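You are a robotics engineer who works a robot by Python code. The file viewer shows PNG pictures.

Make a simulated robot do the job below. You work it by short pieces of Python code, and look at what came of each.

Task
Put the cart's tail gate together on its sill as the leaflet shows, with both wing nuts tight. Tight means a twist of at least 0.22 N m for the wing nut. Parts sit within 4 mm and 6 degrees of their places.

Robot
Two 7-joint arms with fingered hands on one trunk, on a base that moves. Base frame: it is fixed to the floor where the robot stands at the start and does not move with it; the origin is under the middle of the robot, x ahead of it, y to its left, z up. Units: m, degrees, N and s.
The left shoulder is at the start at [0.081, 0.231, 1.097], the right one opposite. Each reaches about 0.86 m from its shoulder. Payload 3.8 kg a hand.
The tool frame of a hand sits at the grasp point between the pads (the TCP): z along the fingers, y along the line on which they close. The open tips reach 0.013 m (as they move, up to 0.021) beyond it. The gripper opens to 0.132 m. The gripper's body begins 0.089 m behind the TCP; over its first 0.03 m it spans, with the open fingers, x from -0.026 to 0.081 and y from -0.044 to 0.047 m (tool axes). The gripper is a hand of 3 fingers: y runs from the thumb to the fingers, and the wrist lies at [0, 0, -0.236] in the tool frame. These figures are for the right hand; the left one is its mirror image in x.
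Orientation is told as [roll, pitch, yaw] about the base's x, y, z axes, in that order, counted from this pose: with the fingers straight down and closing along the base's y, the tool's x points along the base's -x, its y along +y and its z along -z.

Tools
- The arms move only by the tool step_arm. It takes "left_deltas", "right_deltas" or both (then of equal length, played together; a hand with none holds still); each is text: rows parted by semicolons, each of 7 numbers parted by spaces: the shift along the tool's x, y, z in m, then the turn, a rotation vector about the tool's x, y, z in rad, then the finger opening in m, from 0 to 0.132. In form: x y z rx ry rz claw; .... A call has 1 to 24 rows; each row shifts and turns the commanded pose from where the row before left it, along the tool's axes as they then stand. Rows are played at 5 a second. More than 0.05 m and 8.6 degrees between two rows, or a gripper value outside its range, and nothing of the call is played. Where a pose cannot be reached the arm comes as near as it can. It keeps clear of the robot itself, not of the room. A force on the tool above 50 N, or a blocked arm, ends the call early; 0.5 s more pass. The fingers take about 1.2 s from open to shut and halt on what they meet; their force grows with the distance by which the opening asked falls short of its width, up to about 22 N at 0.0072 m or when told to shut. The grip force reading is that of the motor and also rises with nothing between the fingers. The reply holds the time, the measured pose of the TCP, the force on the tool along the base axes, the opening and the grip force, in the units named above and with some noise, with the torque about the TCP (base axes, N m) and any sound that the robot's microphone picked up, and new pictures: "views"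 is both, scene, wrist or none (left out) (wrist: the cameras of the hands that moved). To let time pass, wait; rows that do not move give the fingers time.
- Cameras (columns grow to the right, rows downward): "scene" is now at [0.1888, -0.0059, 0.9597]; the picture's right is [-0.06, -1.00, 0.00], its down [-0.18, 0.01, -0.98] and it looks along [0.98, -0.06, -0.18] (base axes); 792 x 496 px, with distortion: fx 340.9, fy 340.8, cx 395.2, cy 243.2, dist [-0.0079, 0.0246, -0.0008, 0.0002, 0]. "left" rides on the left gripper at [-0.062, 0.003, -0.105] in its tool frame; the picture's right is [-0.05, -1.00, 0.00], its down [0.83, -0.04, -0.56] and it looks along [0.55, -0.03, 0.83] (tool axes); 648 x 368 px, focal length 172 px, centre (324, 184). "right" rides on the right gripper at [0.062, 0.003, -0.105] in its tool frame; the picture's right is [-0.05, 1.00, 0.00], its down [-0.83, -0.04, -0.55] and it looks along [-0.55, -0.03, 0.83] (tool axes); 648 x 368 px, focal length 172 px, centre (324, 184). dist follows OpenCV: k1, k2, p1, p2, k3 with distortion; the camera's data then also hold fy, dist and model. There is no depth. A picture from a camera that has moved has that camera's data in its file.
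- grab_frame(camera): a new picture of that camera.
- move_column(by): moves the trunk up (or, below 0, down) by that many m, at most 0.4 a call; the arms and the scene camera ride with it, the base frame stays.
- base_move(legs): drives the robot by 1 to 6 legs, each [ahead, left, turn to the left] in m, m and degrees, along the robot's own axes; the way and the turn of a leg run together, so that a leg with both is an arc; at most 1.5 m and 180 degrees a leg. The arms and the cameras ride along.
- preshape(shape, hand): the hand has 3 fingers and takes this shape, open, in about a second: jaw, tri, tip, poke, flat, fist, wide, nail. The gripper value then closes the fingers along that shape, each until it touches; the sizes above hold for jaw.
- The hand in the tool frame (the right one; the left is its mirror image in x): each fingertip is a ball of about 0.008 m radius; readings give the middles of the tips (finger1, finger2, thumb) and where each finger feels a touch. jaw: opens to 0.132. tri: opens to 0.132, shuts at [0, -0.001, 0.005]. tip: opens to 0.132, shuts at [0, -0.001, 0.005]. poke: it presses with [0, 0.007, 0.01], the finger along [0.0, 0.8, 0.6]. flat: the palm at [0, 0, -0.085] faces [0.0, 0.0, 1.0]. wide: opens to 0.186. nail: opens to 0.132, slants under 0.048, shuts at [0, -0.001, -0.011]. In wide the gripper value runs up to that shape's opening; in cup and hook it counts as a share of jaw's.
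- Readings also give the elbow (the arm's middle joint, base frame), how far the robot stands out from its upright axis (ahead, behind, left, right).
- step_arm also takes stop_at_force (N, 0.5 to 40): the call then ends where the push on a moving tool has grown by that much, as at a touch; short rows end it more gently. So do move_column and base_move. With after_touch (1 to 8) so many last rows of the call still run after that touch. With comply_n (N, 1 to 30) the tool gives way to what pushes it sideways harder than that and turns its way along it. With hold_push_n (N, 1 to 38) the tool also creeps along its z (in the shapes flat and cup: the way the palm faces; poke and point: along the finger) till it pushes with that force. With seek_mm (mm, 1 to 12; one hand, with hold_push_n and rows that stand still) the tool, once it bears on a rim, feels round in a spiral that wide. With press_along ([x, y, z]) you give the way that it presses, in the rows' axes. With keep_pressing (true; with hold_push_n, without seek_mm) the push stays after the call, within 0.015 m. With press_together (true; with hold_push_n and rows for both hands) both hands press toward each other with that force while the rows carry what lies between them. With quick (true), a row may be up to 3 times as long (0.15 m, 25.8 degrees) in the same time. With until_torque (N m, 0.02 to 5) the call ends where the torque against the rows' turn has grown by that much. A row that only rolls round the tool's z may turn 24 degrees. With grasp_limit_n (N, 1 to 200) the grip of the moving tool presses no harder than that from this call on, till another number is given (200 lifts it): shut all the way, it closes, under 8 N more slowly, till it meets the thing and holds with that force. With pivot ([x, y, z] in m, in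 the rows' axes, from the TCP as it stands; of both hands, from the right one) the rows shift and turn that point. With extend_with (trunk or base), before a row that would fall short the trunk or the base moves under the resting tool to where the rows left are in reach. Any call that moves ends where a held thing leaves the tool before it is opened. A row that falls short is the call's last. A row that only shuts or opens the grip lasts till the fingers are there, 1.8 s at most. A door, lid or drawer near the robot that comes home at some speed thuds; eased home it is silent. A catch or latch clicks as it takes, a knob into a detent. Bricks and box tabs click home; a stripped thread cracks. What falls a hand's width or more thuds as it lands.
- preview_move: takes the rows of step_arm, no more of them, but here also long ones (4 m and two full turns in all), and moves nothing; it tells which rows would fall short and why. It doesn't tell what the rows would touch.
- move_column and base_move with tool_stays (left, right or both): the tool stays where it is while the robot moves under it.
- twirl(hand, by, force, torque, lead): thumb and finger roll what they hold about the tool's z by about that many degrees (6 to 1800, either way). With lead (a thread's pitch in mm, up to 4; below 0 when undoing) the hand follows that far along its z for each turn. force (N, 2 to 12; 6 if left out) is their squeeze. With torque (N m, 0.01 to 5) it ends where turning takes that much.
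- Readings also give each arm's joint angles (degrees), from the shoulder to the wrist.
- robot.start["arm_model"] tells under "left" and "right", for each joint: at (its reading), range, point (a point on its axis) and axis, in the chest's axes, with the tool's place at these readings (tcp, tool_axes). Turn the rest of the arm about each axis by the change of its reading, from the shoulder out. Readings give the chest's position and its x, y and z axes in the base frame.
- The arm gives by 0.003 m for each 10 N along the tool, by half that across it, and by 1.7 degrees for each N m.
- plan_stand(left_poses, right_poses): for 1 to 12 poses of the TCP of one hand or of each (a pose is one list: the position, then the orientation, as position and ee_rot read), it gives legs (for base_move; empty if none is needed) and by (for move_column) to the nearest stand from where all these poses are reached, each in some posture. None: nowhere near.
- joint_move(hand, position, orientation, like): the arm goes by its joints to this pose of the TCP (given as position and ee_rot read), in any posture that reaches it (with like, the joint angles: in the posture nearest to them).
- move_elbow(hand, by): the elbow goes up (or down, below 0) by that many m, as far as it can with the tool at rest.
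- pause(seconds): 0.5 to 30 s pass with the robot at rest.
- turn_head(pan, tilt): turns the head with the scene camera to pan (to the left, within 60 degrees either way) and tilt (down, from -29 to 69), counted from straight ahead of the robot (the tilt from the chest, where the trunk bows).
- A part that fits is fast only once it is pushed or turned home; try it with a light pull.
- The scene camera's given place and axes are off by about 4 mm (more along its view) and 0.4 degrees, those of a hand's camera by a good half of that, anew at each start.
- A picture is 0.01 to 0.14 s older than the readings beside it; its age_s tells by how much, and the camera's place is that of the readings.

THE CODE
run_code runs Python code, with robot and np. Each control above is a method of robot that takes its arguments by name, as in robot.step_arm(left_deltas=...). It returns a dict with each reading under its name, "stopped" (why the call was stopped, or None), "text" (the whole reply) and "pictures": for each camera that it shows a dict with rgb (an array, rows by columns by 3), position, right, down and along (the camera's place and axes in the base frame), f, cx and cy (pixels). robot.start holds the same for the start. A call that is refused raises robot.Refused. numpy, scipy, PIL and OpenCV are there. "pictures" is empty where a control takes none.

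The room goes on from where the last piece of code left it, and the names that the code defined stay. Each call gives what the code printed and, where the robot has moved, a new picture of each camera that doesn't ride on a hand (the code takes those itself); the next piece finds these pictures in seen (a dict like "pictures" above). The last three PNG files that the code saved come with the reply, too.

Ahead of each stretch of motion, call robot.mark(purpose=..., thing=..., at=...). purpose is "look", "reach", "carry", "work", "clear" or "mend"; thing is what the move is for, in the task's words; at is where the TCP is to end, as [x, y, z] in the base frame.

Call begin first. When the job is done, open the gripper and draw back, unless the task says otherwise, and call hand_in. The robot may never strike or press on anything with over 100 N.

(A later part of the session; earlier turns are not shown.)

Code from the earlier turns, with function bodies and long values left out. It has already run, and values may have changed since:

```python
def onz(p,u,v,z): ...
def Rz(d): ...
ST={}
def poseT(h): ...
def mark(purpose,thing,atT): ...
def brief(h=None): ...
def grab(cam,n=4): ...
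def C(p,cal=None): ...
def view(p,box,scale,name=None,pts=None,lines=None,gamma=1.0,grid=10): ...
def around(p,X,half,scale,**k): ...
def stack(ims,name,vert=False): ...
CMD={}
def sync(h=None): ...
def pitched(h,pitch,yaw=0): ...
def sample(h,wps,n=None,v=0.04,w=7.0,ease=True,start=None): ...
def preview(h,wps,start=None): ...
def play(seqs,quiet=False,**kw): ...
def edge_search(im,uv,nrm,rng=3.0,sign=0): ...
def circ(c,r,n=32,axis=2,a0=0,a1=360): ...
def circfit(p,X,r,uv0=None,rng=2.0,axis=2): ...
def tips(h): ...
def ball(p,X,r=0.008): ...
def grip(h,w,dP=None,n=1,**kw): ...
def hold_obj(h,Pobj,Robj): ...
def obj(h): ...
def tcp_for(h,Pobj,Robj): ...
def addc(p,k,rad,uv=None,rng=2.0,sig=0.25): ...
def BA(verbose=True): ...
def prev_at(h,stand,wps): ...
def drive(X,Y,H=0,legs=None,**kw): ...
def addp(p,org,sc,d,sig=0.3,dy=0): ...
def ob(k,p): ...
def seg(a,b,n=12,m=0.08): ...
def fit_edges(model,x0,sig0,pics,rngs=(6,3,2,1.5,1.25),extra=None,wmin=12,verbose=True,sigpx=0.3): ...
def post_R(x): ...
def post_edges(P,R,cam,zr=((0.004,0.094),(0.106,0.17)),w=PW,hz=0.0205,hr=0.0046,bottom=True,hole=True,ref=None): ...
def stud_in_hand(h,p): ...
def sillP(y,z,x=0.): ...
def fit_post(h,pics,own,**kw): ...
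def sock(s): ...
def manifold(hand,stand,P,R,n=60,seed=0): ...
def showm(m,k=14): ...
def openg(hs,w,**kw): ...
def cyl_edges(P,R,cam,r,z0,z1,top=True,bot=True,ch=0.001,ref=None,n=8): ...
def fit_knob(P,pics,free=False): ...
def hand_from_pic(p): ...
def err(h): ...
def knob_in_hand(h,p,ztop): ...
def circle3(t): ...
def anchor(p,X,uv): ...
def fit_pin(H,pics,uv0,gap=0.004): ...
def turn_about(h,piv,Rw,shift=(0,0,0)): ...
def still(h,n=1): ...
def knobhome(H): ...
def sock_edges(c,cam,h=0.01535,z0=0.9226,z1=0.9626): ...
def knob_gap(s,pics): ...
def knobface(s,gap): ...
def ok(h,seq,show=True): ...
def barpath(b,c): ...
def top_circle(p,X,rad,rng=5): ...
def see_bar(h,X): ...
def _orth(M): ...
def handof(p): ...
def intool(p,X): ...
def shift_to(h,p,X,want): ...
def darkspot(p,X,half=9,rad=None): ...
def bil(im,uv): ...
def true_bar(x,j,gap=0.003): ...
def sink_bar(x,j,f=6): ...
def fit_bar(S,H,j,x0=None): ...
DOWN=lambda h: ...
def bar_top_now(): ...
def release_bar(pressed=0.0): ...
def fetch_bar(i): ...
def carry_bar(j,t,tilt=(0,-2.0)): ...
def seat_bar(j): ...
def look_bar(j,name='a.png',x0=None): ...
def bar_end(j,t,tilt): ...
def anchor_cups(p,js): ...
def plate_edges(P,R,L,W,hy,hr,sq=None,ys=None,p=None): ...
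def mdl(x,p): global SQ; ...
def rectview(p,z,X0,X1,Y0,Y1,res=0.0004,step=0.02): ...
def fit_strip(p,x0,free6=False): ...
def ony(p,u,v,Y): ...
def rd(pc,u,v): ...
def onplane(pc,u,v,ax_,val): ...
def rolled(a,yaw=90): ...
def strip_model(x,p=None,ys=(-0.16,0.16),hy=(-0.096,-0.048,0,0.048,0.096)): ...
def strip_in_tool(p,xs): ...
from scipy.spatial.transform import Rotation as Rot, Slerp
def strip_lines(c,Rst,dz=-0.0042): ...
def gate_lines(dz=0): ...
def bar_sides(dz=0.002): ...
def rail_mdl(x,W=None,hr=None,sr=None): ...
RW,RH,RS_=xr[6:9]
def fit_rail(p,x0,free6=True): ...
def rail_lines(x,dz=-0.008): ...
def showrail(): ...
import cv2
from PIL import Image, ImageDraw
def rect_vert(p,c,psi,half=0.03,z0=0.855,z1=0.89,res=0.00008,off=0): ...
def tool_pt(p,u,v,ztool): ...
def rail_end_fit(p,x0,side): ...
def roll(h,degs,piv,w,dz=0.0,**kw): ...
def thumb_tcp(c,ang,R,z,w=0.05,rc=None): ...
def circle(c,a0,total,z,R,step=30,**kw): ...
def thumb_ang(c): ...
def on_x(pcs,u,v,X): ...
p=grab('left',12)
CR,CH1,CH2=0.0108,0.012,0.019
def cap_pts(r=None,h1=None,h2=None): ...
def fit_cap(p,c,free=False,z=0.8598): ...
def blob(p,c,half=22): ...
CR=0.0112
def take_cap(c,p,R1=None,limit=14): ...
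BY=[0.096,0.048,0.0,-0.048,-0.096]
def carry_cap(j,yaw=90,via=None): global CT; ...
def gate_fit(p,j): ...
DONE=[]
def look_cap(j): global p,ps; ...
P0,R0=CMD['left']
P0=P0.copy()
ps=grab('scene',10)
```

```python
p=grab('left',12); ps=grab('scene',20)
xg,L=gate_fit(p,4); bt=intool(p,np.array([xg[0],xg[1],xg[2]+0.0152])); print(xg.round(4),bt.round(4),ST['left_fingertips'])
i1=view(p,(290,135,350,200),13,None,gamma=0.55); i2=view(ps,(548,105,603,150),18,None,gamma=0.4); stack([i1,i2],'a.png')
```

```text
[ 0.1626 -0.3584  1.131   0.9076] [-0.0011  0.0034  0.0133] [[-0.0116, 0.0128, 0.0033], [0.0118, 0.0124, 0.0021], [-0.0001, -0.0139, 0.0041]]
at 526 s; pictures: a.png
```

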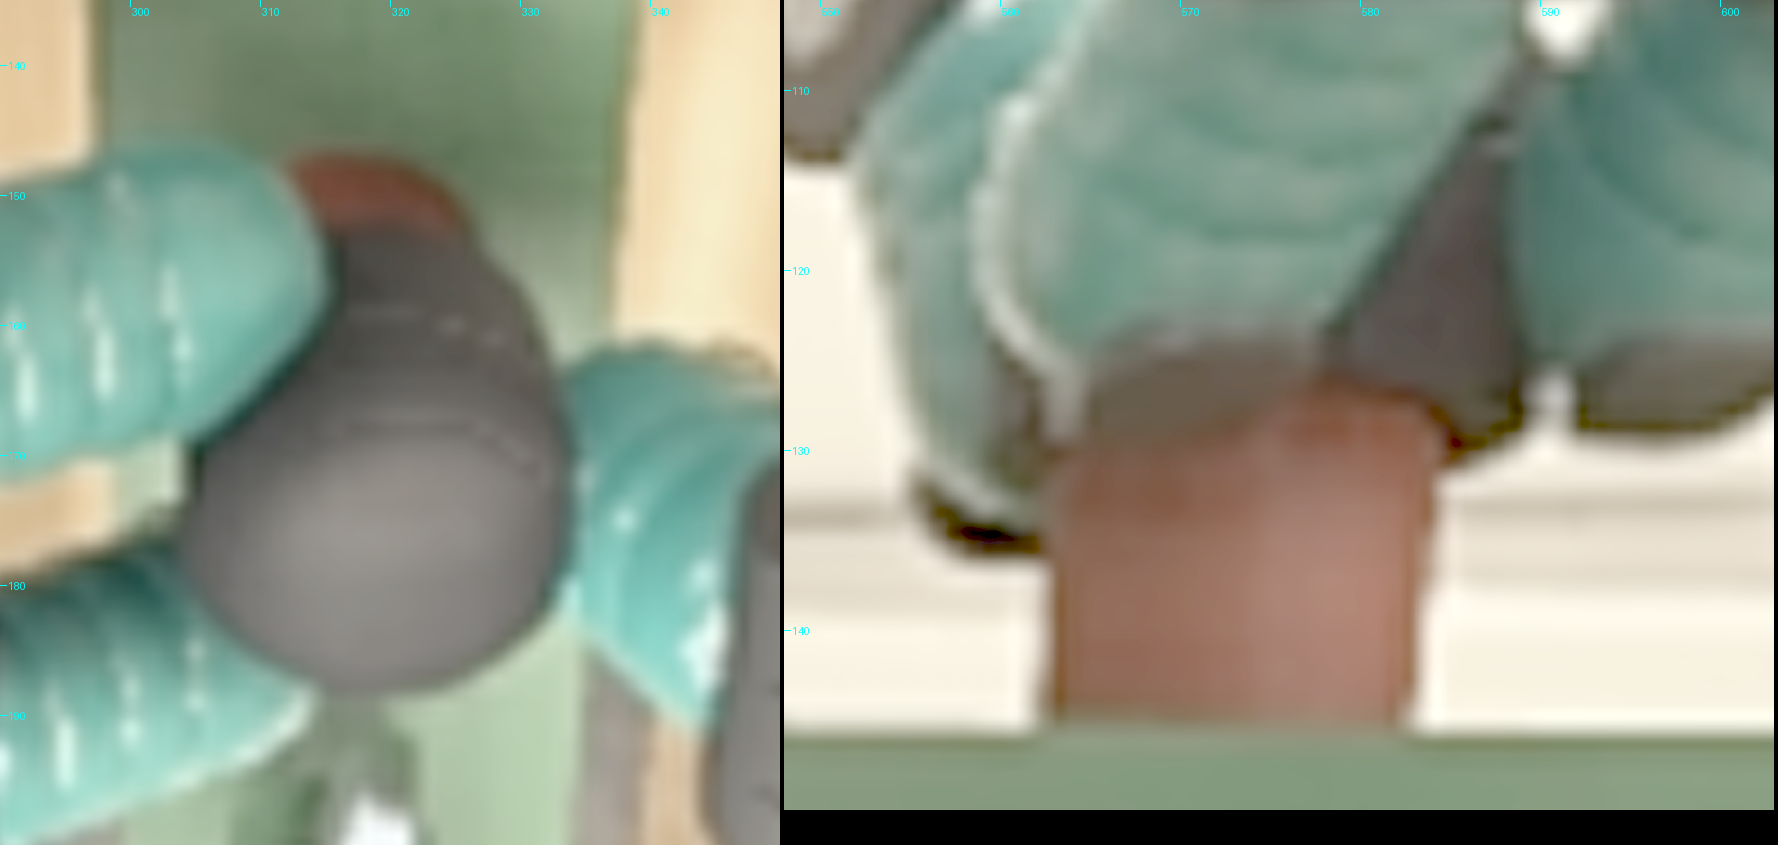

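```python
p=grab('left',10); ps=grab('scene',10)
i1=view(p,(280,120,365,215),7,None,gamma=0.7); i2=around(ps,sillP(BY[4],1.152),40,9,name=None,gamma=0.8); stack([i1,i2],'a.png')
Image.fromarray(ps['rgb']).save('b.png')
brief('left'); print(ST['left_touch'],ST['left_fingertips']); print(CMD['left'][0])
print(robot.start.keys())
```

```text
t 526.1 stopped None stand [ -0.31    -0.1459 -25.3   ]
left [ 0.1661 -0.36    1.1597] rpy [-0.1  0.3 90.2] z [ 0.0018 -0.0052 -1.    ] F [ 0.8242  0.0254 15.5   ] M [0.0223 0.1414 0.    ] w 0.0149 g 22.2 q [123.  28. -93.  53. -58.  94.  74.]
[[-0.0089, 0.0101, 0.0042], [0.0075, 0.0107, 0.0029], [-0.0006, -0.0102, 0.0028]] [[-0.0116, 0.0128, 0.0033], [0.0118, 0.0124, 0.0021], [-0.0001, -0.0139, 0.0041]]
[ 0.1661 -0.36    1.1597]
dict_keys(['stopped', 'text', 'time_s', 'left_position', 'left_ee_rot', 'left_ft_force', 'left_ft_torque', 'left_gripper_width', 'left_grip_force', 'left_shape', 'left_fingertips', 'left_joint angles', 'left_elbow', 'right_position', 'right_ee_rot', 'right_ft_force', 'right_ft_torque', 'right_gripper_width', 'right_grip_force', 'right_shape', 'right_fingertips', 'right_joint angles', 'right_elbow', 'trunk travel left (down, up)', 'robot x, y, heading', 'stands out', 'chest position', 'chest axes', 'head pan, tilt', 'pictures', 'arm_model'])
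at 526 s; pictures: a.png, b.png
```

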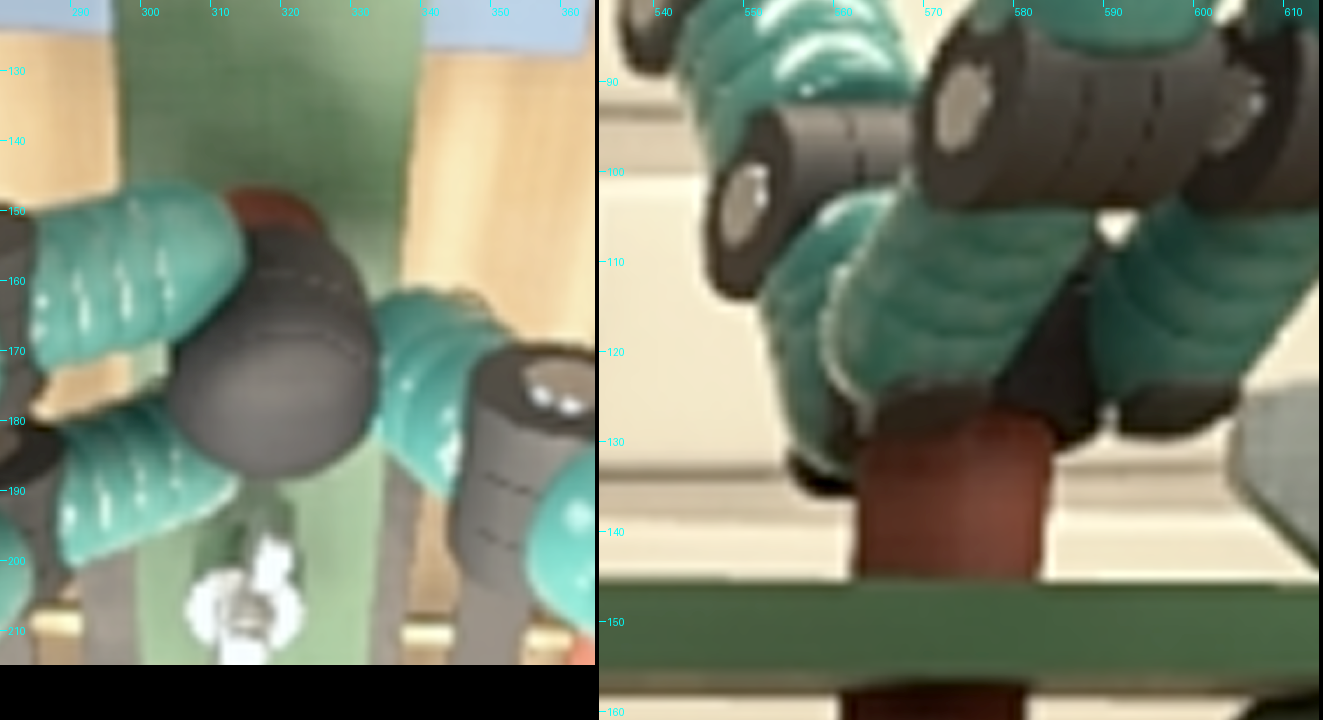

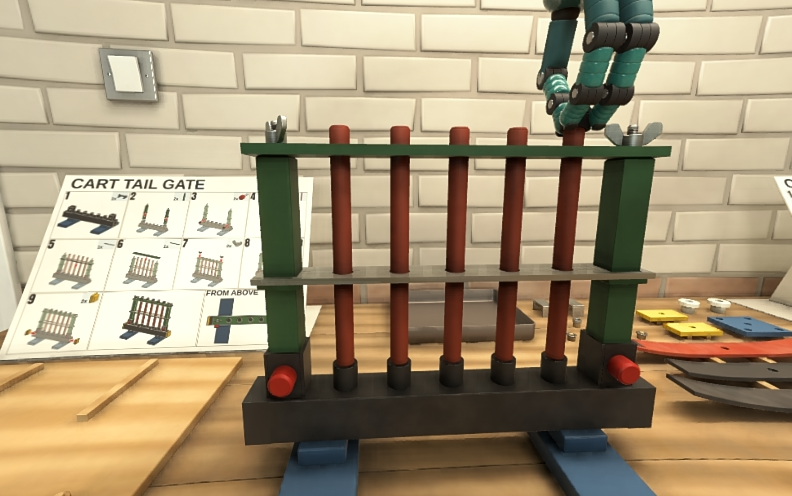

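```python
print(CR,CH1,CH2, C(ps)['position'])
xg,L=gate_fit(p,4); print(xg)
bt=np.array([xg[0],xg[1],xg[2]+0.0152])
L1=[circ(bt,0.008,24),circ(bt-[0,0,0.015],0.008,24),circ(bt,CR,24),circ(bt+[0,0,CH1],CR,24)]
i1=view(p,(295,135,345,200),11,None,gamma=0.6,lines=L1); 
b2=sillP(BY[4],1.146)
L2=[circ(b2,0.008,24),circ(b2-[0,0,0.015],0.008,24),circ(b2,CR,24)]
i2=around(ps,sillP(BY[4],1.146),(25,32),11,name=None,gamma=0.5,lines=L2)
i3=around(ps,sillP(BY[4],1.146),(25,32),11,name=None,gamma=0.45); stack([i1,i2,i3],'a.png')
```

```text
0.0112 0.012 0.019 [-0.1213 -0.1952  1.1015]
[ 0.1626 -0.3584  1.131   0.9055]
at 526 s; pictures: a.png
```

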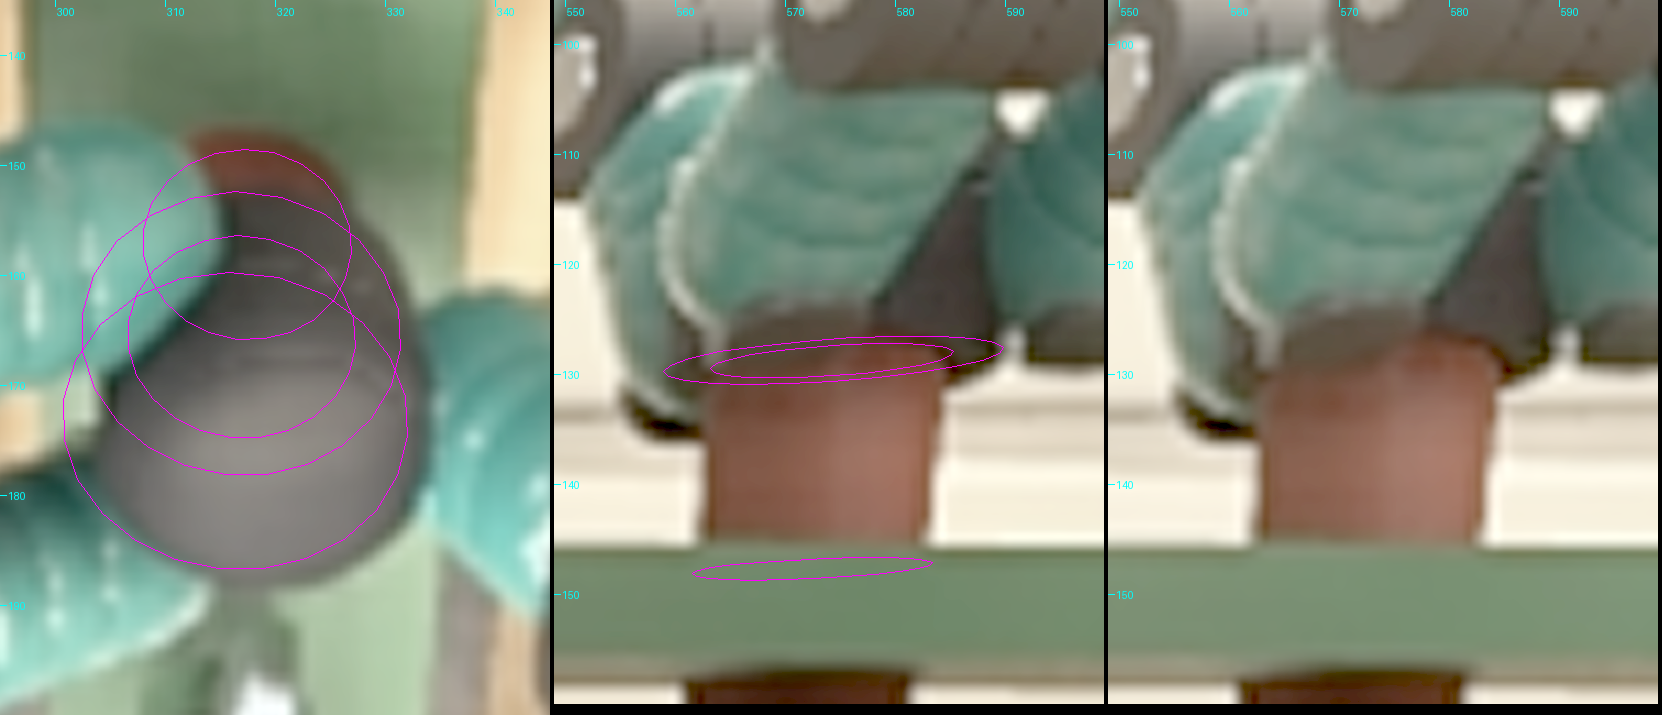

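```python
sync('left'); P0,R0=CMD['left']; P0=P0.copy()
mark('mend','cap',P0+[-0.002,0,0])
r=play({'left':[(P0+[0,0,0.003],R0,0.0),(P0+[-0.0005,0,0.0048],R0,0.0),(P0+[-0.002,0.0004,0.0048],R0,0.0),(P0+[-0.002,0.0004,0.0048],R0,0.0),(P0+[-0.002,0.0004,0.0048],R0,0.0)]})
print(ST['left_touch'],ST['left_fingertips'])
def look2(j):
    global p,ps
    p=grab('left',10); ps=grab('scene',10)
    xg,L=gate_fit(p,j); bt=np.array([xg[0],xg[1],xg[2]+0.0152]); print('gate',xg.round(4),'bar top in tool',intool(p,bt).round(4))
    L1=[circ(bt-[0,0,0.015],0.0085,24),circ(bt,CR,24)]
    i1=around(p,bt,(25,32),11,name=None,gamma=0.6,lines=L1)
    i3=around(ps,sillP(BY[j],1.146),(25,32),11,name=None,gamma=0.45); stack([i1,i3],'a.png')
look2(4)
```

```text
left_mean force: [0.87, -0.45, 7.95] | left_touch: [[-0.0085, 0.0115, 0.0034], [0.0071, 0.0117, 0.0041], [-0.0003, -0.0079, 0.0022]] | right_mean force: [-0.05, 0.01, 0.08] | left joints allow a turn about the tool's z of: [250.0, -120.0]
t 527.4 stopped None stand [ -0.31    -0.1459 -25.3   ]
left [ 0.1657 -0.3595  1.1599] rpy [-0.1  0.3 90.2] z [ 0.0018 -0.0052 -1.    ] F [ 1.3598 -0.0309  8.4   ] M [ 0.0263  0.0906 -0.03  ] w 0.0149 g 22.0 q [123.  28. -93.  54. -58.  94.  74.]
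   err mm [ 1.6442  0.1229 -4.6   ] deg [0. 0. 0.]
[[-0.0085, 0.0115, 0.0034], [0.0071, 0.0117, 0.0041], [-0.0003, -0.0079, 0.0022]] [[-0.0116, 0.0151, 0.0036], [0.012, 0.013, 0.0033], [0.0005, -0.014, 0.0032]]
gate [ 0.1625 -0.3588  1.1312  0.7543] bar top in tool [-0.0014  0.0034  0.0147]
at 527 s; pictures: scene, a.png
```

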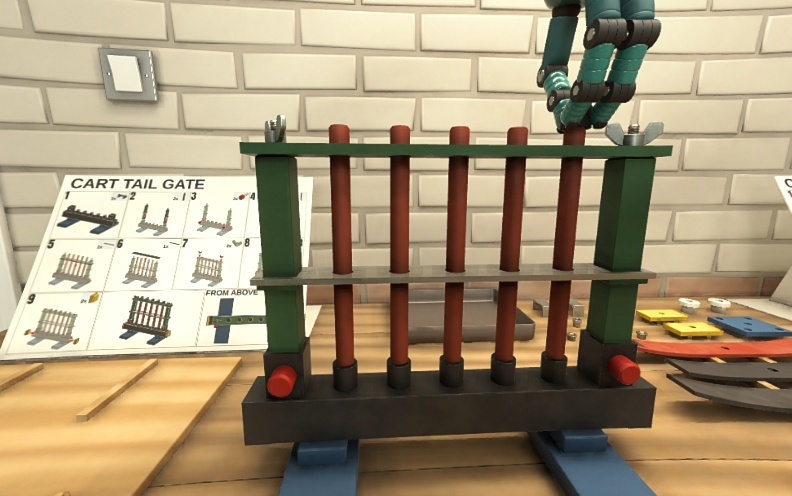

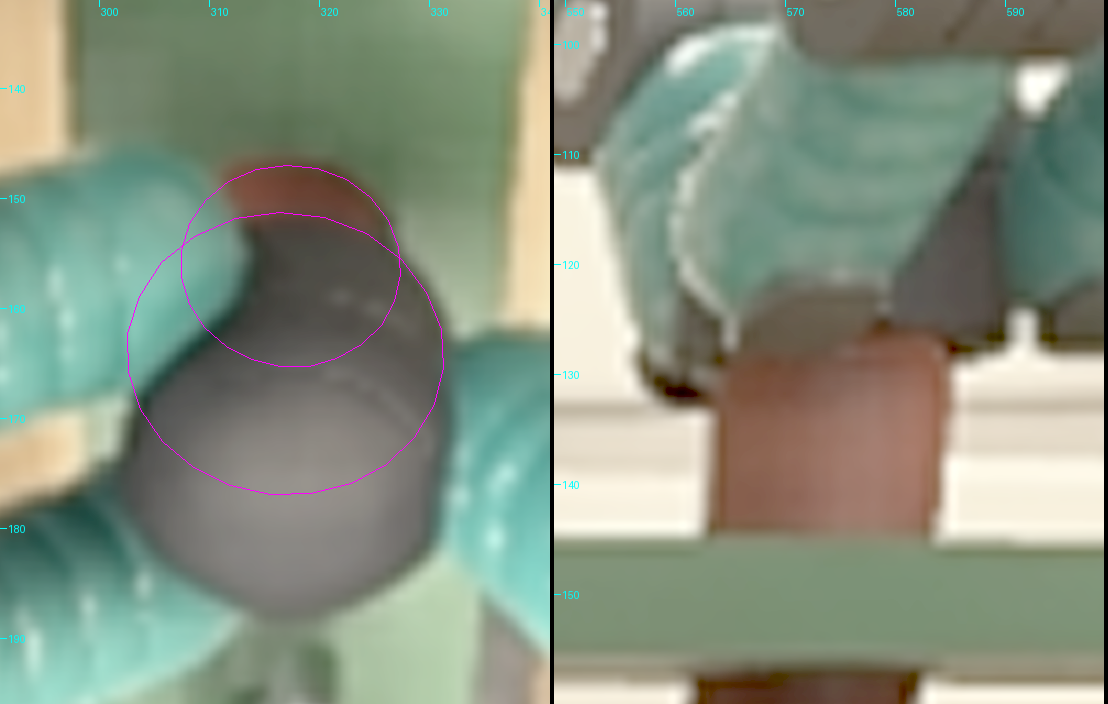

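```python
i1=view(p,(270,20,370,230),4,None,gamma=0.8)
i2=view(ps,(100,285,260,360),6,None,gamma=0.9)
i3=view(ps,(490,105,600,165),8,None,gamma=0.6)
stack([i1,i2],'a.png'); Image.fromarray(i3).save('b.png')
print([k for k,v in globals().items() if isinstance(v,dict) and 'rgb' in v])
```

```text
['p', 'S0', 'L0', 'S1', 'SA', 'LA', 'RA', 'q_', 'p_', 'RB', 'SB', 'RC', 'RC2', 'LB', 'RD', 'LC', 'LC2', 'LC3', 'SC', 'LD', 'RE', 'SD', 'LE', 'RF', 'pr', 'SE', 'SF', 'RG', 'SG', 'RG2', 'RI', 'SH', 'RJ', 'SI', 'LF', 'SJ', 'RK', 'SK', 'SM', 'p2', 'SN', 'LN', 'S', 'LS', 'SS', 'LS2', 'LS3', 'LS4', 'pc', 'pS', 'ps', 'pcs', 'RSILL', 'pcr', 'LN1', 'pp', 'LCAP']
at 527 s; pictures: a.png, b.png
```

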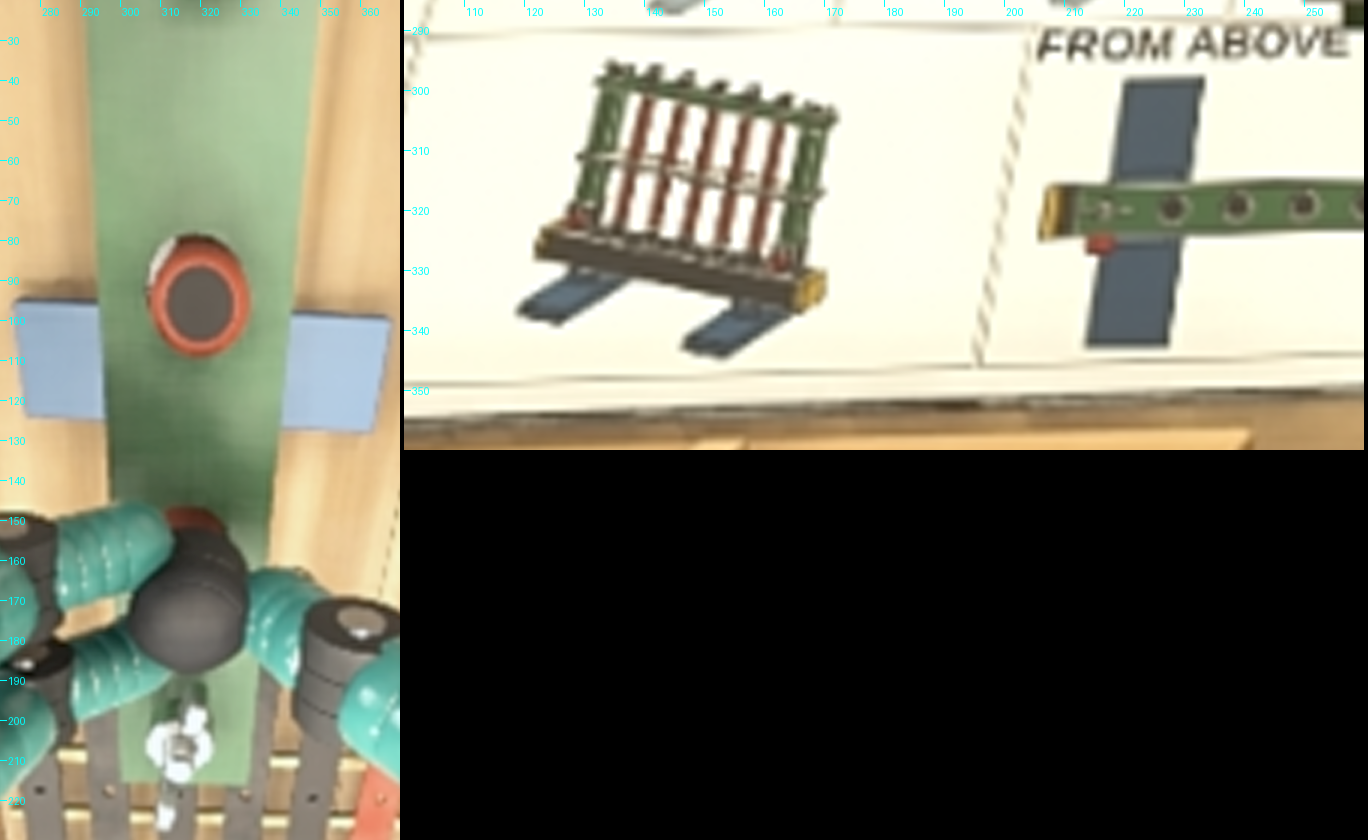

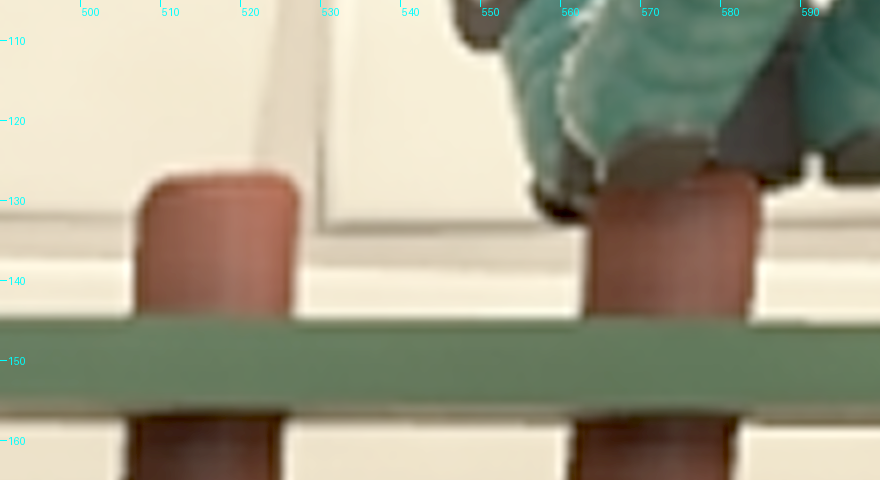

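```python
P0,R0=CMD['left']; P0=P0.copy()
r=play({'left':[(P0+[0,0,0.004],R0,0.0),(P0+[0,0,0.007],R0,0.0),(P0+[0,0,0.007],R0,0.0),(P0+[0,0,0.007],R0,0.0)]})
print(ST['left_touch'],ST['left_fingertips']); look2(4)
```

```text
left_mean force: [0.58, 0.09, 0.05] | left_touch: [[-0.0076, 0.0122, 0.0039], [0.0077, 0.0108, 0.0037], [-0.0001, -0.0078, 0.0024]] | right_mean force: [0.52, -0.06, 0.36] | left joints allow a turn about the tool's z of: [250.0, -120.0]
t 528.3 stopped None stand [ -0.31    -0.1459 -25.3   ]
left [ 0.1652 -0.3587  1.1636] rpy [-0.2  0.1 90.1] z [ 0.0035 -0.0017 -1.    ] F [0.5919 0.4793 0.2   ] M [-0.0274  0.0234  0.    ] w 0.0145 g 21.8 q [123.  28. -93.  53. -58.  95.  74.]
   err mm [ 1.1105  0.9072 -7.9   ] deg [ 0.2003 -0.0995 -0.0997]
[[-0.0076, 0.0122, 0.0039], [0.0077, 0.0108, 0.0037], [-0.0001, -0.0078, 0.0024]] [[-0.0116, 0.0146, 0.0049], [0.0117, 0.0146, 0.0031], [0.0005, -0.014, 0.0032]]
gate [ 0.1628 -0.3588  1.1312  0.8325] bar top in tool [-0.0015  0.0021  0.0174]
at 528 s; pictures: scene, a.png
```

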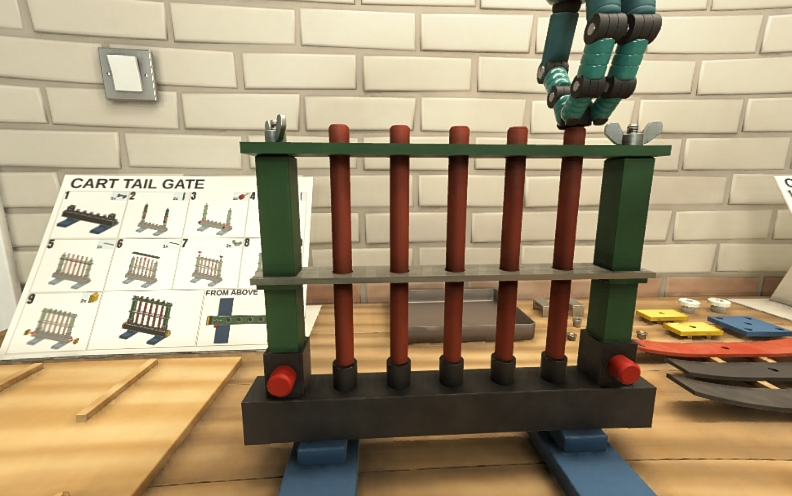

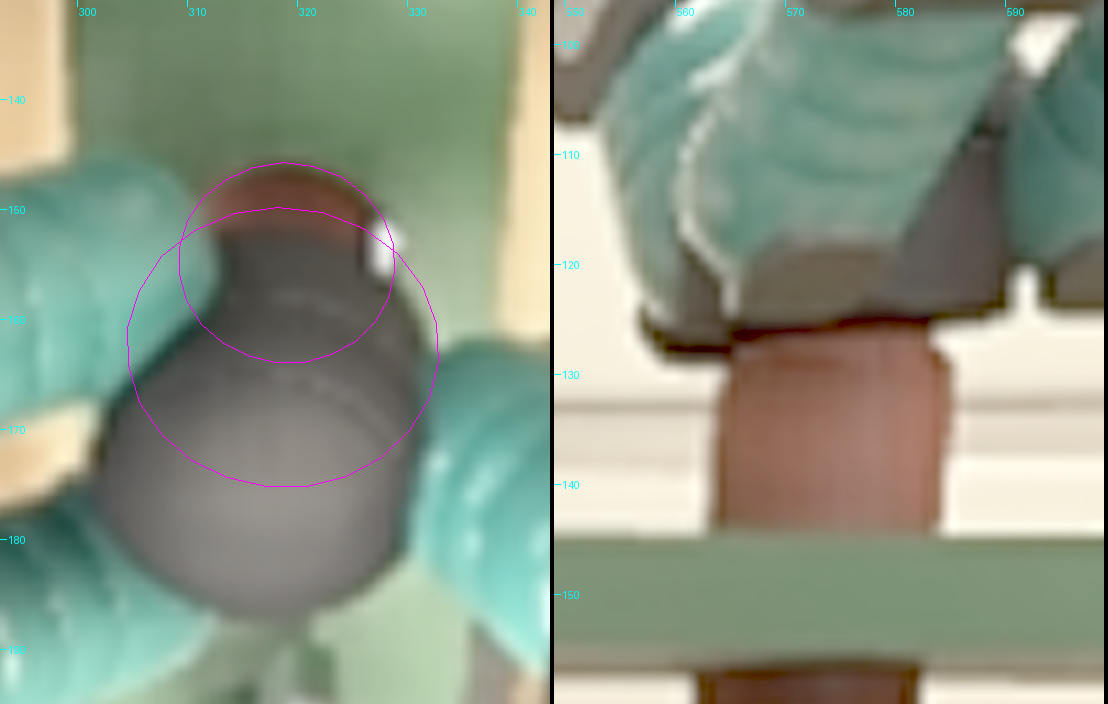

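```python
sync('left'); P0,R0=CMD['left']; P0=P0.copy()
mark('work','cap',P0-[0,0,0.012])
r=play({'left':[(P0,R0,0.0)]*3},hold_push_n=18,seek_mm=2)
print(ST['left_touch'],ST['left_fingertips']); look2(4)
```

```text
left_mean force: [0.08, -0.03, 6.57] | left_touch: [[-0.0085, 0.0112, 0.0042], [0.0065, 0.0109, 0.003], [-0.0009, -0.0082, 0.0021]] | right_mean force: [-0.11, -0.06, 0.05] | left joints allow a turn about the tool's z of: [250.0, -120.0] | the left tool went since the first touch: [0.0003, 0.0, -0.0017] | heard: snap | stopped in row 3 (left hand): it sank and bears again, or is held from two sides; the commanded pose is now the measured one
t 530.9 stopped stopped in row 3 (left hand): it sank and bears again, or is held from two sides; the commanded pose is now the measured one stand [ -0.31   -0.146 -25.3  ]
left [ 0.1652 -0.3597  1.1504] rpy [ 1.7  0.2 89.8] z [-0.0297 -0.0034 -0.9996] F [0.1652 0.1507 2.5   ] M [0.0125 0.0659 0.    ] w 0.0146 g 22.1 q [122.  28. -93.  53. -57.  94.  74.]
   err mm [0. 0. 0.] deg [0. 0. 0.]
[[-0.0085, 0.0112, 0.0042], [0.0065, 0.0109, 0.003], [-0.0009, -0.0082, 0.0021]] [[-0.0116, 0.0146, 0.0049], [0.0122, 0.013, 0.004], [0.0005, -0.014, 0.0032]]
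gate [ 0.1626 -0.3597  1.1308  0.8896] bar top in tool [-0.0007  0.0027  0.0036]
at 531 s; pictures: scene, a.png
```

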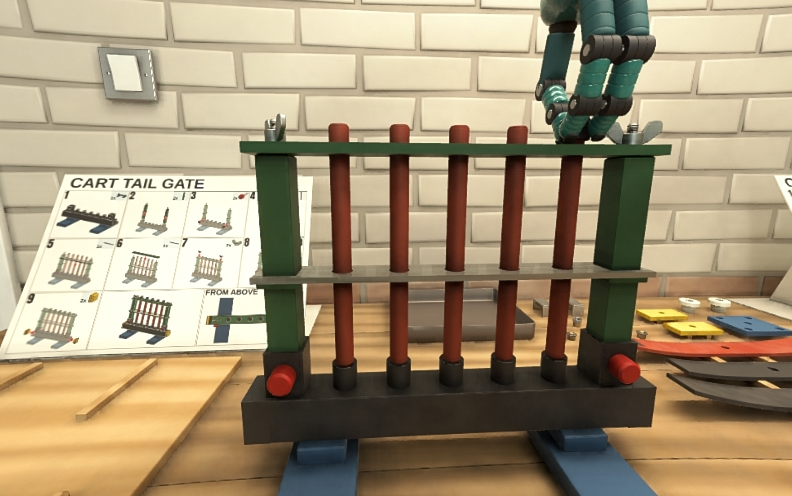

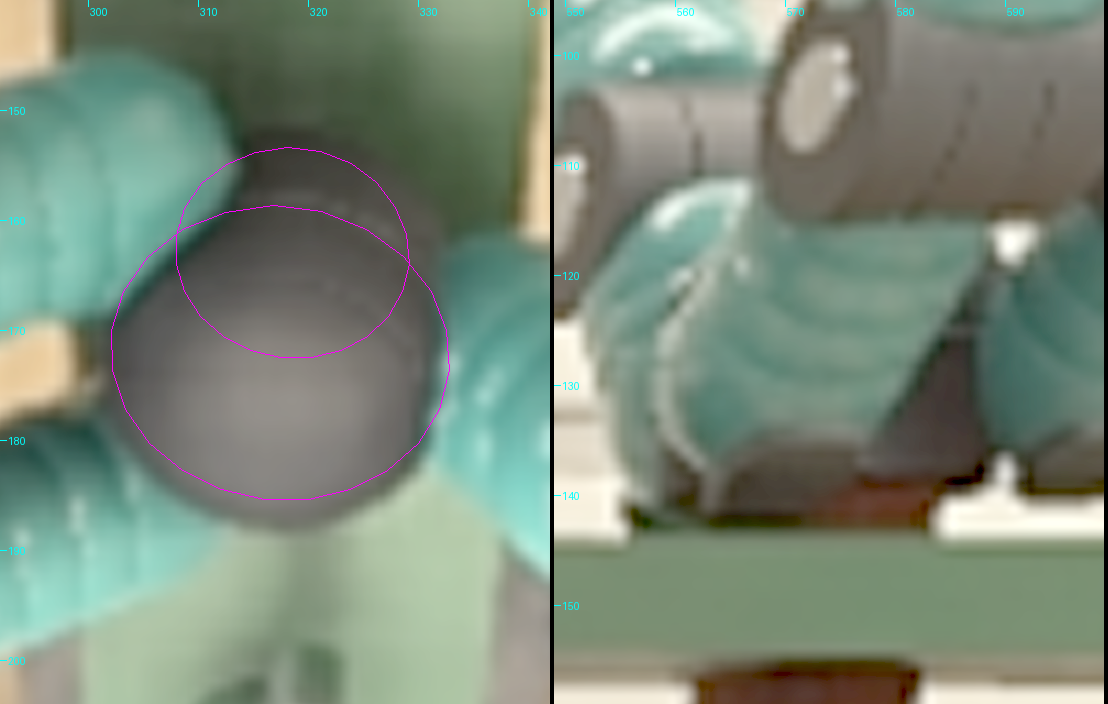

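```python
DONE.append(4)
CAPS={'a':np.array([0.035,0.279,0.8598]),'e':np.array([0.061,0.229,0.8598]),'b':np.array([0.276,0.271,0.8598]),'c':np.array([0.319,0.353,0.8598])}
def fetch_path(c,yaw):
    sync('left'); P0,R0=CMD['left']; P0=P0.copy(); R9=pitched('left',0,90); R1=pitched('left',0,yaw)
    H=np.array([c[0],c[1],0.914])-R1@np.array([0,0.0025,0])
    wl=[(P0+[0,0,0.022],R0,0.032),(np.array([P0[0],P0[1]+0.03,1.198]),R9,0.032)]
    if P0[1]<-0.22: wl+=[(np.array([P0[0],-0.12,1.205]),R9,0.032)]
    wl+=[(np.array([0.7*P0[0]+0.3*H[0],0.0,1.18]),R9,0.03),(np.array([0.15*P0[0]+0.85*H[0],H[1]-0.06,1.02]),R1,0.03),(H+[0,0,0.03],R1,0.03),(H,R1,0.03)]
    return wl
for k,yw in (('b',90),('c',140),('a',90),('e',90)):
    wl=fetch_path(CAPS[k],yw); print(k); preview('left',[(a,b) for a,b,_ in wl]+[(wl[-1][0]-[0,0,0.036],wl[-1][1])])
```

```text
b
every row is in reach
left fingertips at the last pose, as now bent (base frame): [[0.832, 0.126, 0.877], [0.828, 0.103, 0.878], [0.856, 0.107, 0.879]]
c
every row is in reach
left fingertips at the last pose, as now bent (base frame): [[0.887, 0.181, 0.877], [0.903, 0.163, 0.878], [0.917, 0.187, 0.878]]
a
every row is in reach
left fingertips at the last pose, as now bent (base frame): [[0.602, 0.199, 0.877], [0.598, 0.176, 0.878], [0.626, 0.18, 0.879]]
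e
every row is in reach
left fingertips at the last pose, as now bent (base frame): [[0.614, 0.144, 0.877], [0.609, 0.12, 0.878], [0.638, 0.125, 0.879]]
at 531 s; pictures: scene
```

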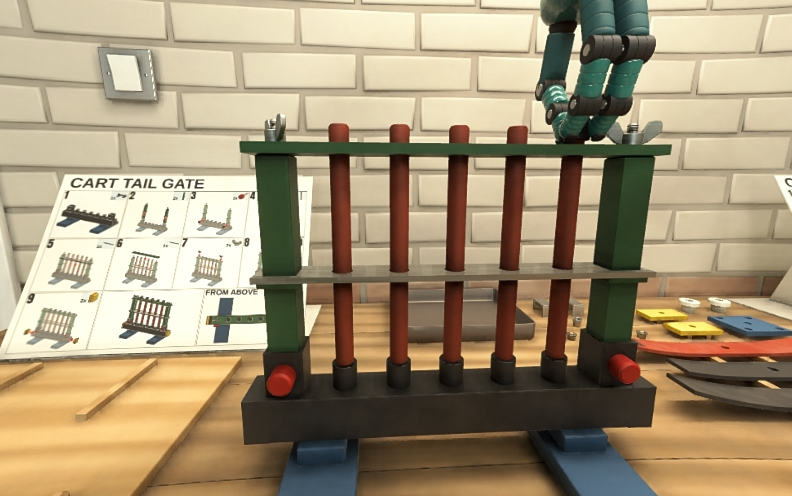

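```python
def fetch(k,yaw):
    global p,cc
    c=CAPS[k]; wl=fetch_path(c,yaw); P0,R0=CMD['left']
    mark('clear','cap',wl[1][0])
    play({'left':[(P0,R0,0.032)]},quiet=True)
    mark('reach','cap',wl[-1][0]-[0,0,0.036])
    s=sample('left',wl); A=np.array([q[0] for q in s]); m=(A[:,1]<-0.07)&(A[:,1]>P0[1]+0.022)
    print('lowest over the gate',A[m,2].min() if m.any() else None); assert not m.any() or A[m,2].min()>1.183
    r=play({'left':s+[s[-1]]})
    p=grab('left',8); b,ar=blob(p,c); cc,sz,L=fit_cap(p,b); print('blob',b.round(4),ar,'fit',cc.round(4),'in tool',intool(p,cc).round(4))
    i1=around(p,cc+[0,0,0.01],40,6,name=None,gamma=0.8,lines=L); stack([i1,cv2.resize(p['rgb'],None,fx=1.3,fy=1.3)],'a.png')
fetch('b',90)
```

```text
left_mean force: [-0.06, 0.04, 0.86] | right_mean force: [0.01, -0.04, -0.01] | left joints allow a turn about the tool's z of: [250.0, -120.0]
lowest over the gate 1.196814768438724
left joints allow a turn about the tool's z of: [180.0, -160.0]
t 538.3 stopped None stand [ -0.31    -0.1459 -25.3   ]
left [0.2796 0.2689 0.9174] rpy [-0.6  0.6 89.8] z [ 0.0104 -0.0105 -0.9999] F [-0.1779  0.2614  0.    ] M [ 0.0027 -0.0096 -0.04  ] w 0.0308 g 0.1 q [  91.  101. -114.   80.  -66.   63.   13.]
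   err mm [ 1.1488 -2.0975  3.4   ] deg [-0.601  -0.5989 -0.1969]
blob [0.2761 0.2671 0.8715] 432 fit [0.2758 0.266  0.8598] in tool [0.0029 0.0049 0.0578]
at 538 s; pictures: scene, a.png
```

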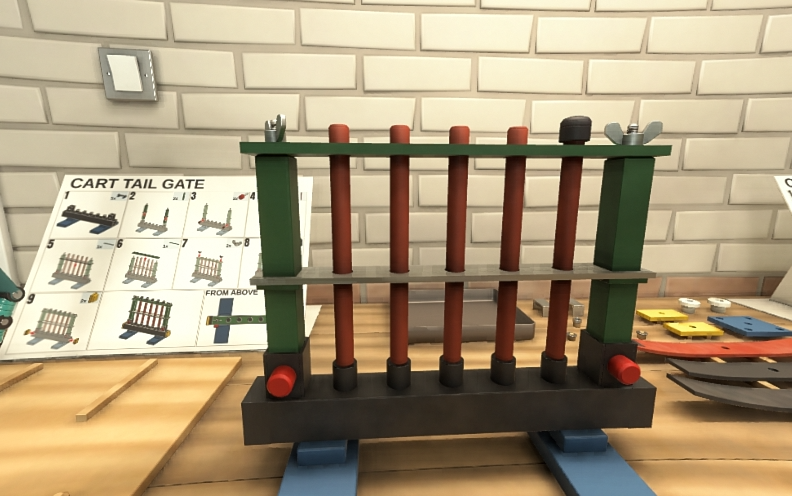

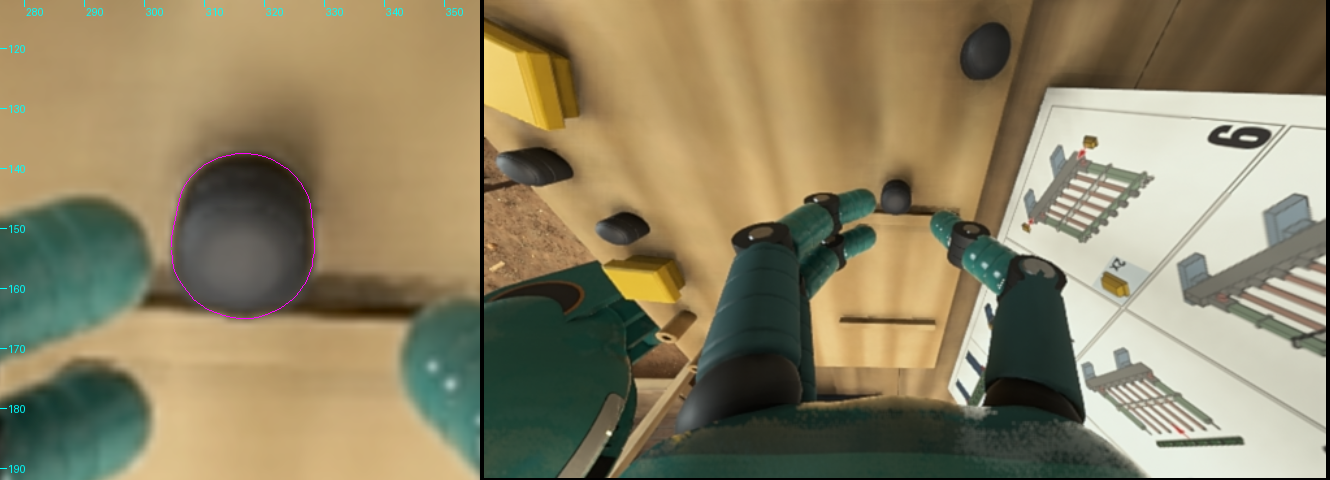

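```python
pc=C(p)
i1=view(p,(290,140,380,180),12,'a.png',gamma=0.8)
for u,v in ((302,161),(335,162.5),(360,163)): print(onz(pc,u,v,0.8598).round(4))
for u,v in ((302,163.2),(335,164.8)): print([onz(pc,u,v,z).round(4) for z in (0.863,0.866)])
```

```text
[0.2609 0.2515 0.8598]
[0.2954 0.2513 0.8598]
[0.3219 0.2519 0.8598]
[array([0.2611, 0.2506, 0.863 ]), array([0.2614, 0.2522, 0.866 ])]
[array([0.2953, 0.2503, 0.863 ]), array([0.295 , 0.2519, 0.866 ])]
at 538 s; pictures: a.png
```

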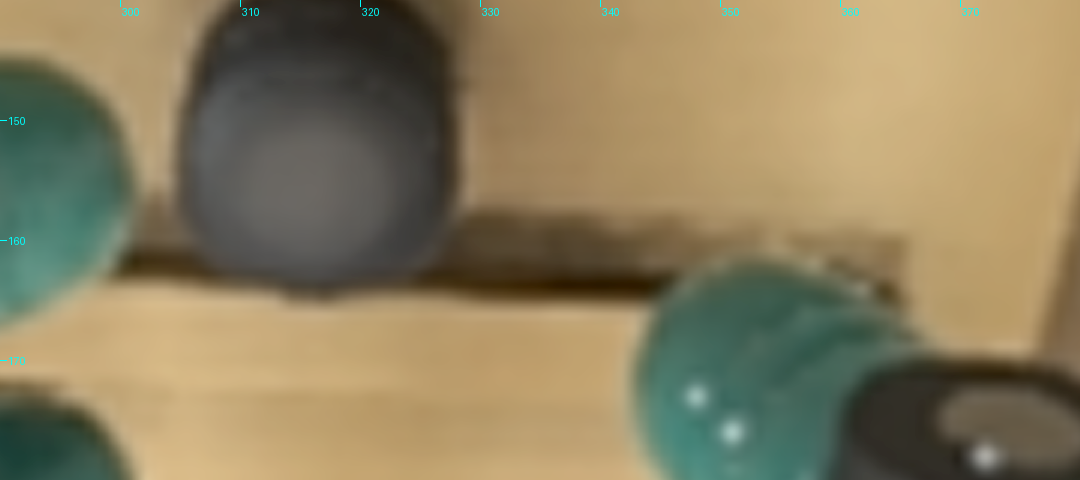

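```python
mark('reach','cap',cc+[0,0,0.0177])
ok=take_cap(cc,p,R1=pitched('left',0,70),limit=200); print(ok)
```

```text
d [-0.0021 -0.0041 -0.0401]
Traceback (most recent call last):
  File "code215", line 2, in <module>
    ok=take_cap(cc,p,R1=pitched('left',0,70),limit=200); print(ok)
  File "code200", line 8, in take_cap
    r=play({'left':[(P0+d*[a,a,b],R1,0.028) for a,b in fr]},stop_at_force=3)
  File "code14", line 47, in play
    r=upd(robot.step_arm(**{h+'_deltas':torows(h,s[i:i+m]) for h,s in seqs.items()},**kw))
          ~~~~~~~~~~~~~~^^^^^^^^^^^^^^^^^^^^^^^^^^^^^^^^^^^^^^^^^^^^^^^^^^^^^^^^^^^^^^^^^
Refused: row 1 steps farther than a row can; nothing moved
at 538 s; pictures: scene
```

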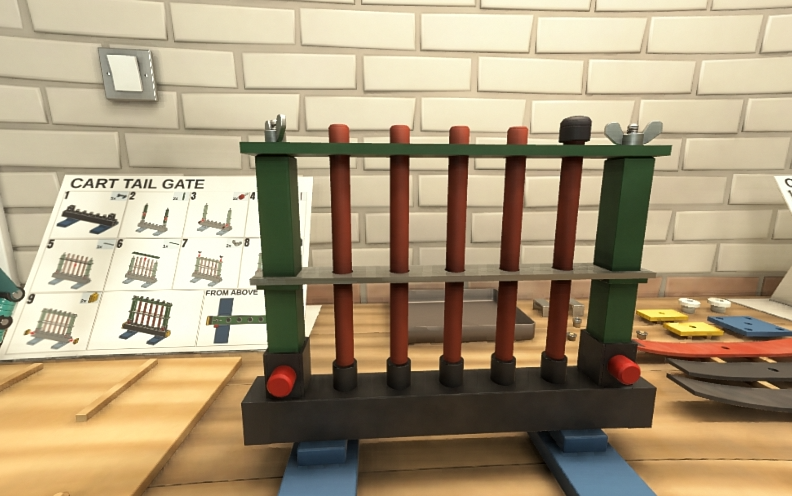

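```python
def take_cap(c,p,R1=None,limit=200,op=0.028):
    e=intool(p,c); sync('left'); P0,R0=CMD['left']; P0=P0.copy(); R1=R0 if R1 is None else R1
    d=R0@np.array([e[0]+0.0012,e[1],e[2]-0.0175])-R1@np.array([0,0.0022,0]); d[:2]*=0.9
    d[2]=0.5*d[2]+0.5*(0.8775-P0[2]); print('d',d)
    sl=Slerp([0,1],Rot.from_matrix(np.array([R0,R1])))
    fr=[(0.4,0.08,0.3),(0.8,0.25,0.65),(1,0.45,1),(1,0.63,1),(1,0.78,1),(1,0.9,1),(1,0.97,1),(1,1,1)]
    r=play({'left':[(P0+d*[a,a,b],sl(t).as_matrix(),op) for a,b,t in fr]},stop_at_force=3)
    p=grab('left',6); i0=view(p,(280,130,360,210),6,None,gamma=0.7)
    c2,_,_=fit_cap(p,c); e=intool(p,c2); print('before closing',e)
    if abs(e[0]+0.0012)>0.004 or abs(e[1]-0.0022)>0.004 or poseT('left')[0][2]>0.8815:
        stack([i0],'a.png'); return False
    P0,R0=CMD['left']; P0=P0.copy()
    Q=P0+R0@np.array([e[0]+0.0012,e[1]-0.0022,0])*0.6
    r=play({'left':[(Q,R0,0.021),(Q,R0,0.0),(Q,R0,0.0),(Q,R0,0.0)]},grasp_limit_n=limit)
    print(ST['left_touch'],ST['left_fingertips'])
    p=grab('left',6); i1=view(p,(280,130,360,210),6,None,gamma=0.7); stack([i0,i1],'a.png')
    return ST['left_grip_force']>3 and 0.011<ST['left_gripper_width']<0.02
ok=take_cap(cc,p,R1=pitched('left',0,70),limit=18); print(ok)
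```

```text
d [-0.0022 -0.0047 -0.0401]
left joints allow a turn about the tool's z of: [160.0, -180.0] | stopped in row 7 (left hand): the force on the tool changed by as much as was asked; the commanded pose now lies on the row's line, as far along as the tool got
t 540.6 stopped stopped in row 7 (left hand): the force on the tool changed by as much as was asked; the commanded pose now lies on the row's line, as far along as the tool got stand [ -0.31    -0.1459 -25.3   ]
left [0.2768 0.2651 0.8875] rpy [ 0.2 -0.2 70.2] z [-0.0021  0.0045 -1.    ] F [-0.414  -0.7407 -0.3   ] M [ 0.0069  0.0123 -0.02  ] w 0.0272 g 0.1 q [  86.   98. -113.   80.  -66.   59.   -5.]
   err mm [0. 0. 0.] deg [0. 0. 0.]
before closing [-0.0005  0.0018  0.0276]
False
at 541 s; pictures: scene, a.png
```

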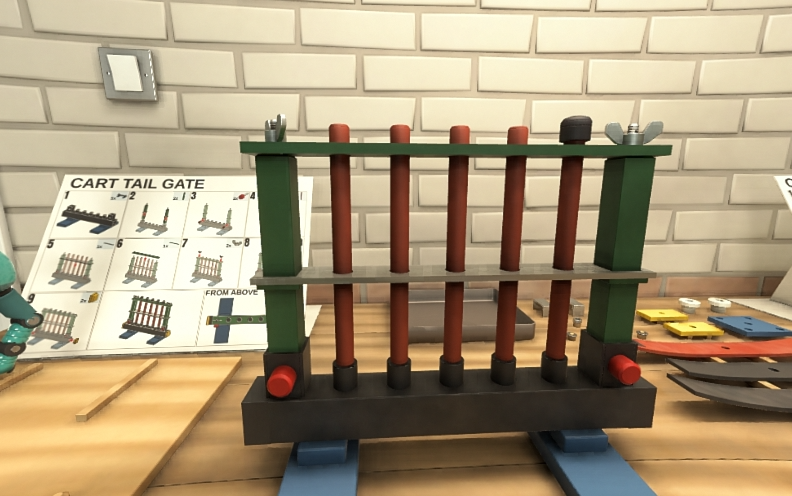

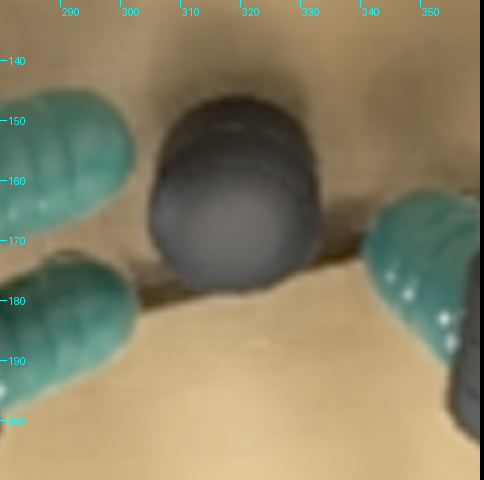

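```python
p=grab('left',10); pc=C(p)
view(p,(280,135,365,205),12,'a.png',gamma=0.8)
for u,v in ((304,178.5),(338,170.5)): X=onz(pc,u,v,0.8598); print(X.round(4),intool(p,X).round(4))
for u,v in ((304,182),(338,174)): print([(onz(pc,u,v,z).round(4)) for z in (0.863,0.866)])
print(tips('left').round(4),ST['left_fingertips'])
print(fit_cap(p,cc,free=True)[:2])
```

```text
[0.2562 0.2503 0.8598] [0.0197 0.0149 0.0275]
[0.2877 0.2494 0.8598] [ 0.0099 -0.015   0.0275]
[array([0.2559, 0.2486, 0.863 ]), array([0.2569, 0.2504, 0.866 ])]
[array([0.2871, 0.2479, 0.863 ]), array([0.2873, 0.2496, 0.866 ])]
[[0.2602 0.2829 0.8828]
 [0.2519 0.2611 0.8815]
 [0.2992 0.257  0.8839]] [[-0.0111, 0.0216, 0.0048], [0.0122, 0.022, 0.006], [0.0, -0.0238, 0.0035]]
(array([0.2754, 0.2649, 0.8598]), array([0.0114, 0.02  ]))
at 541 s; pictures: a.png
```

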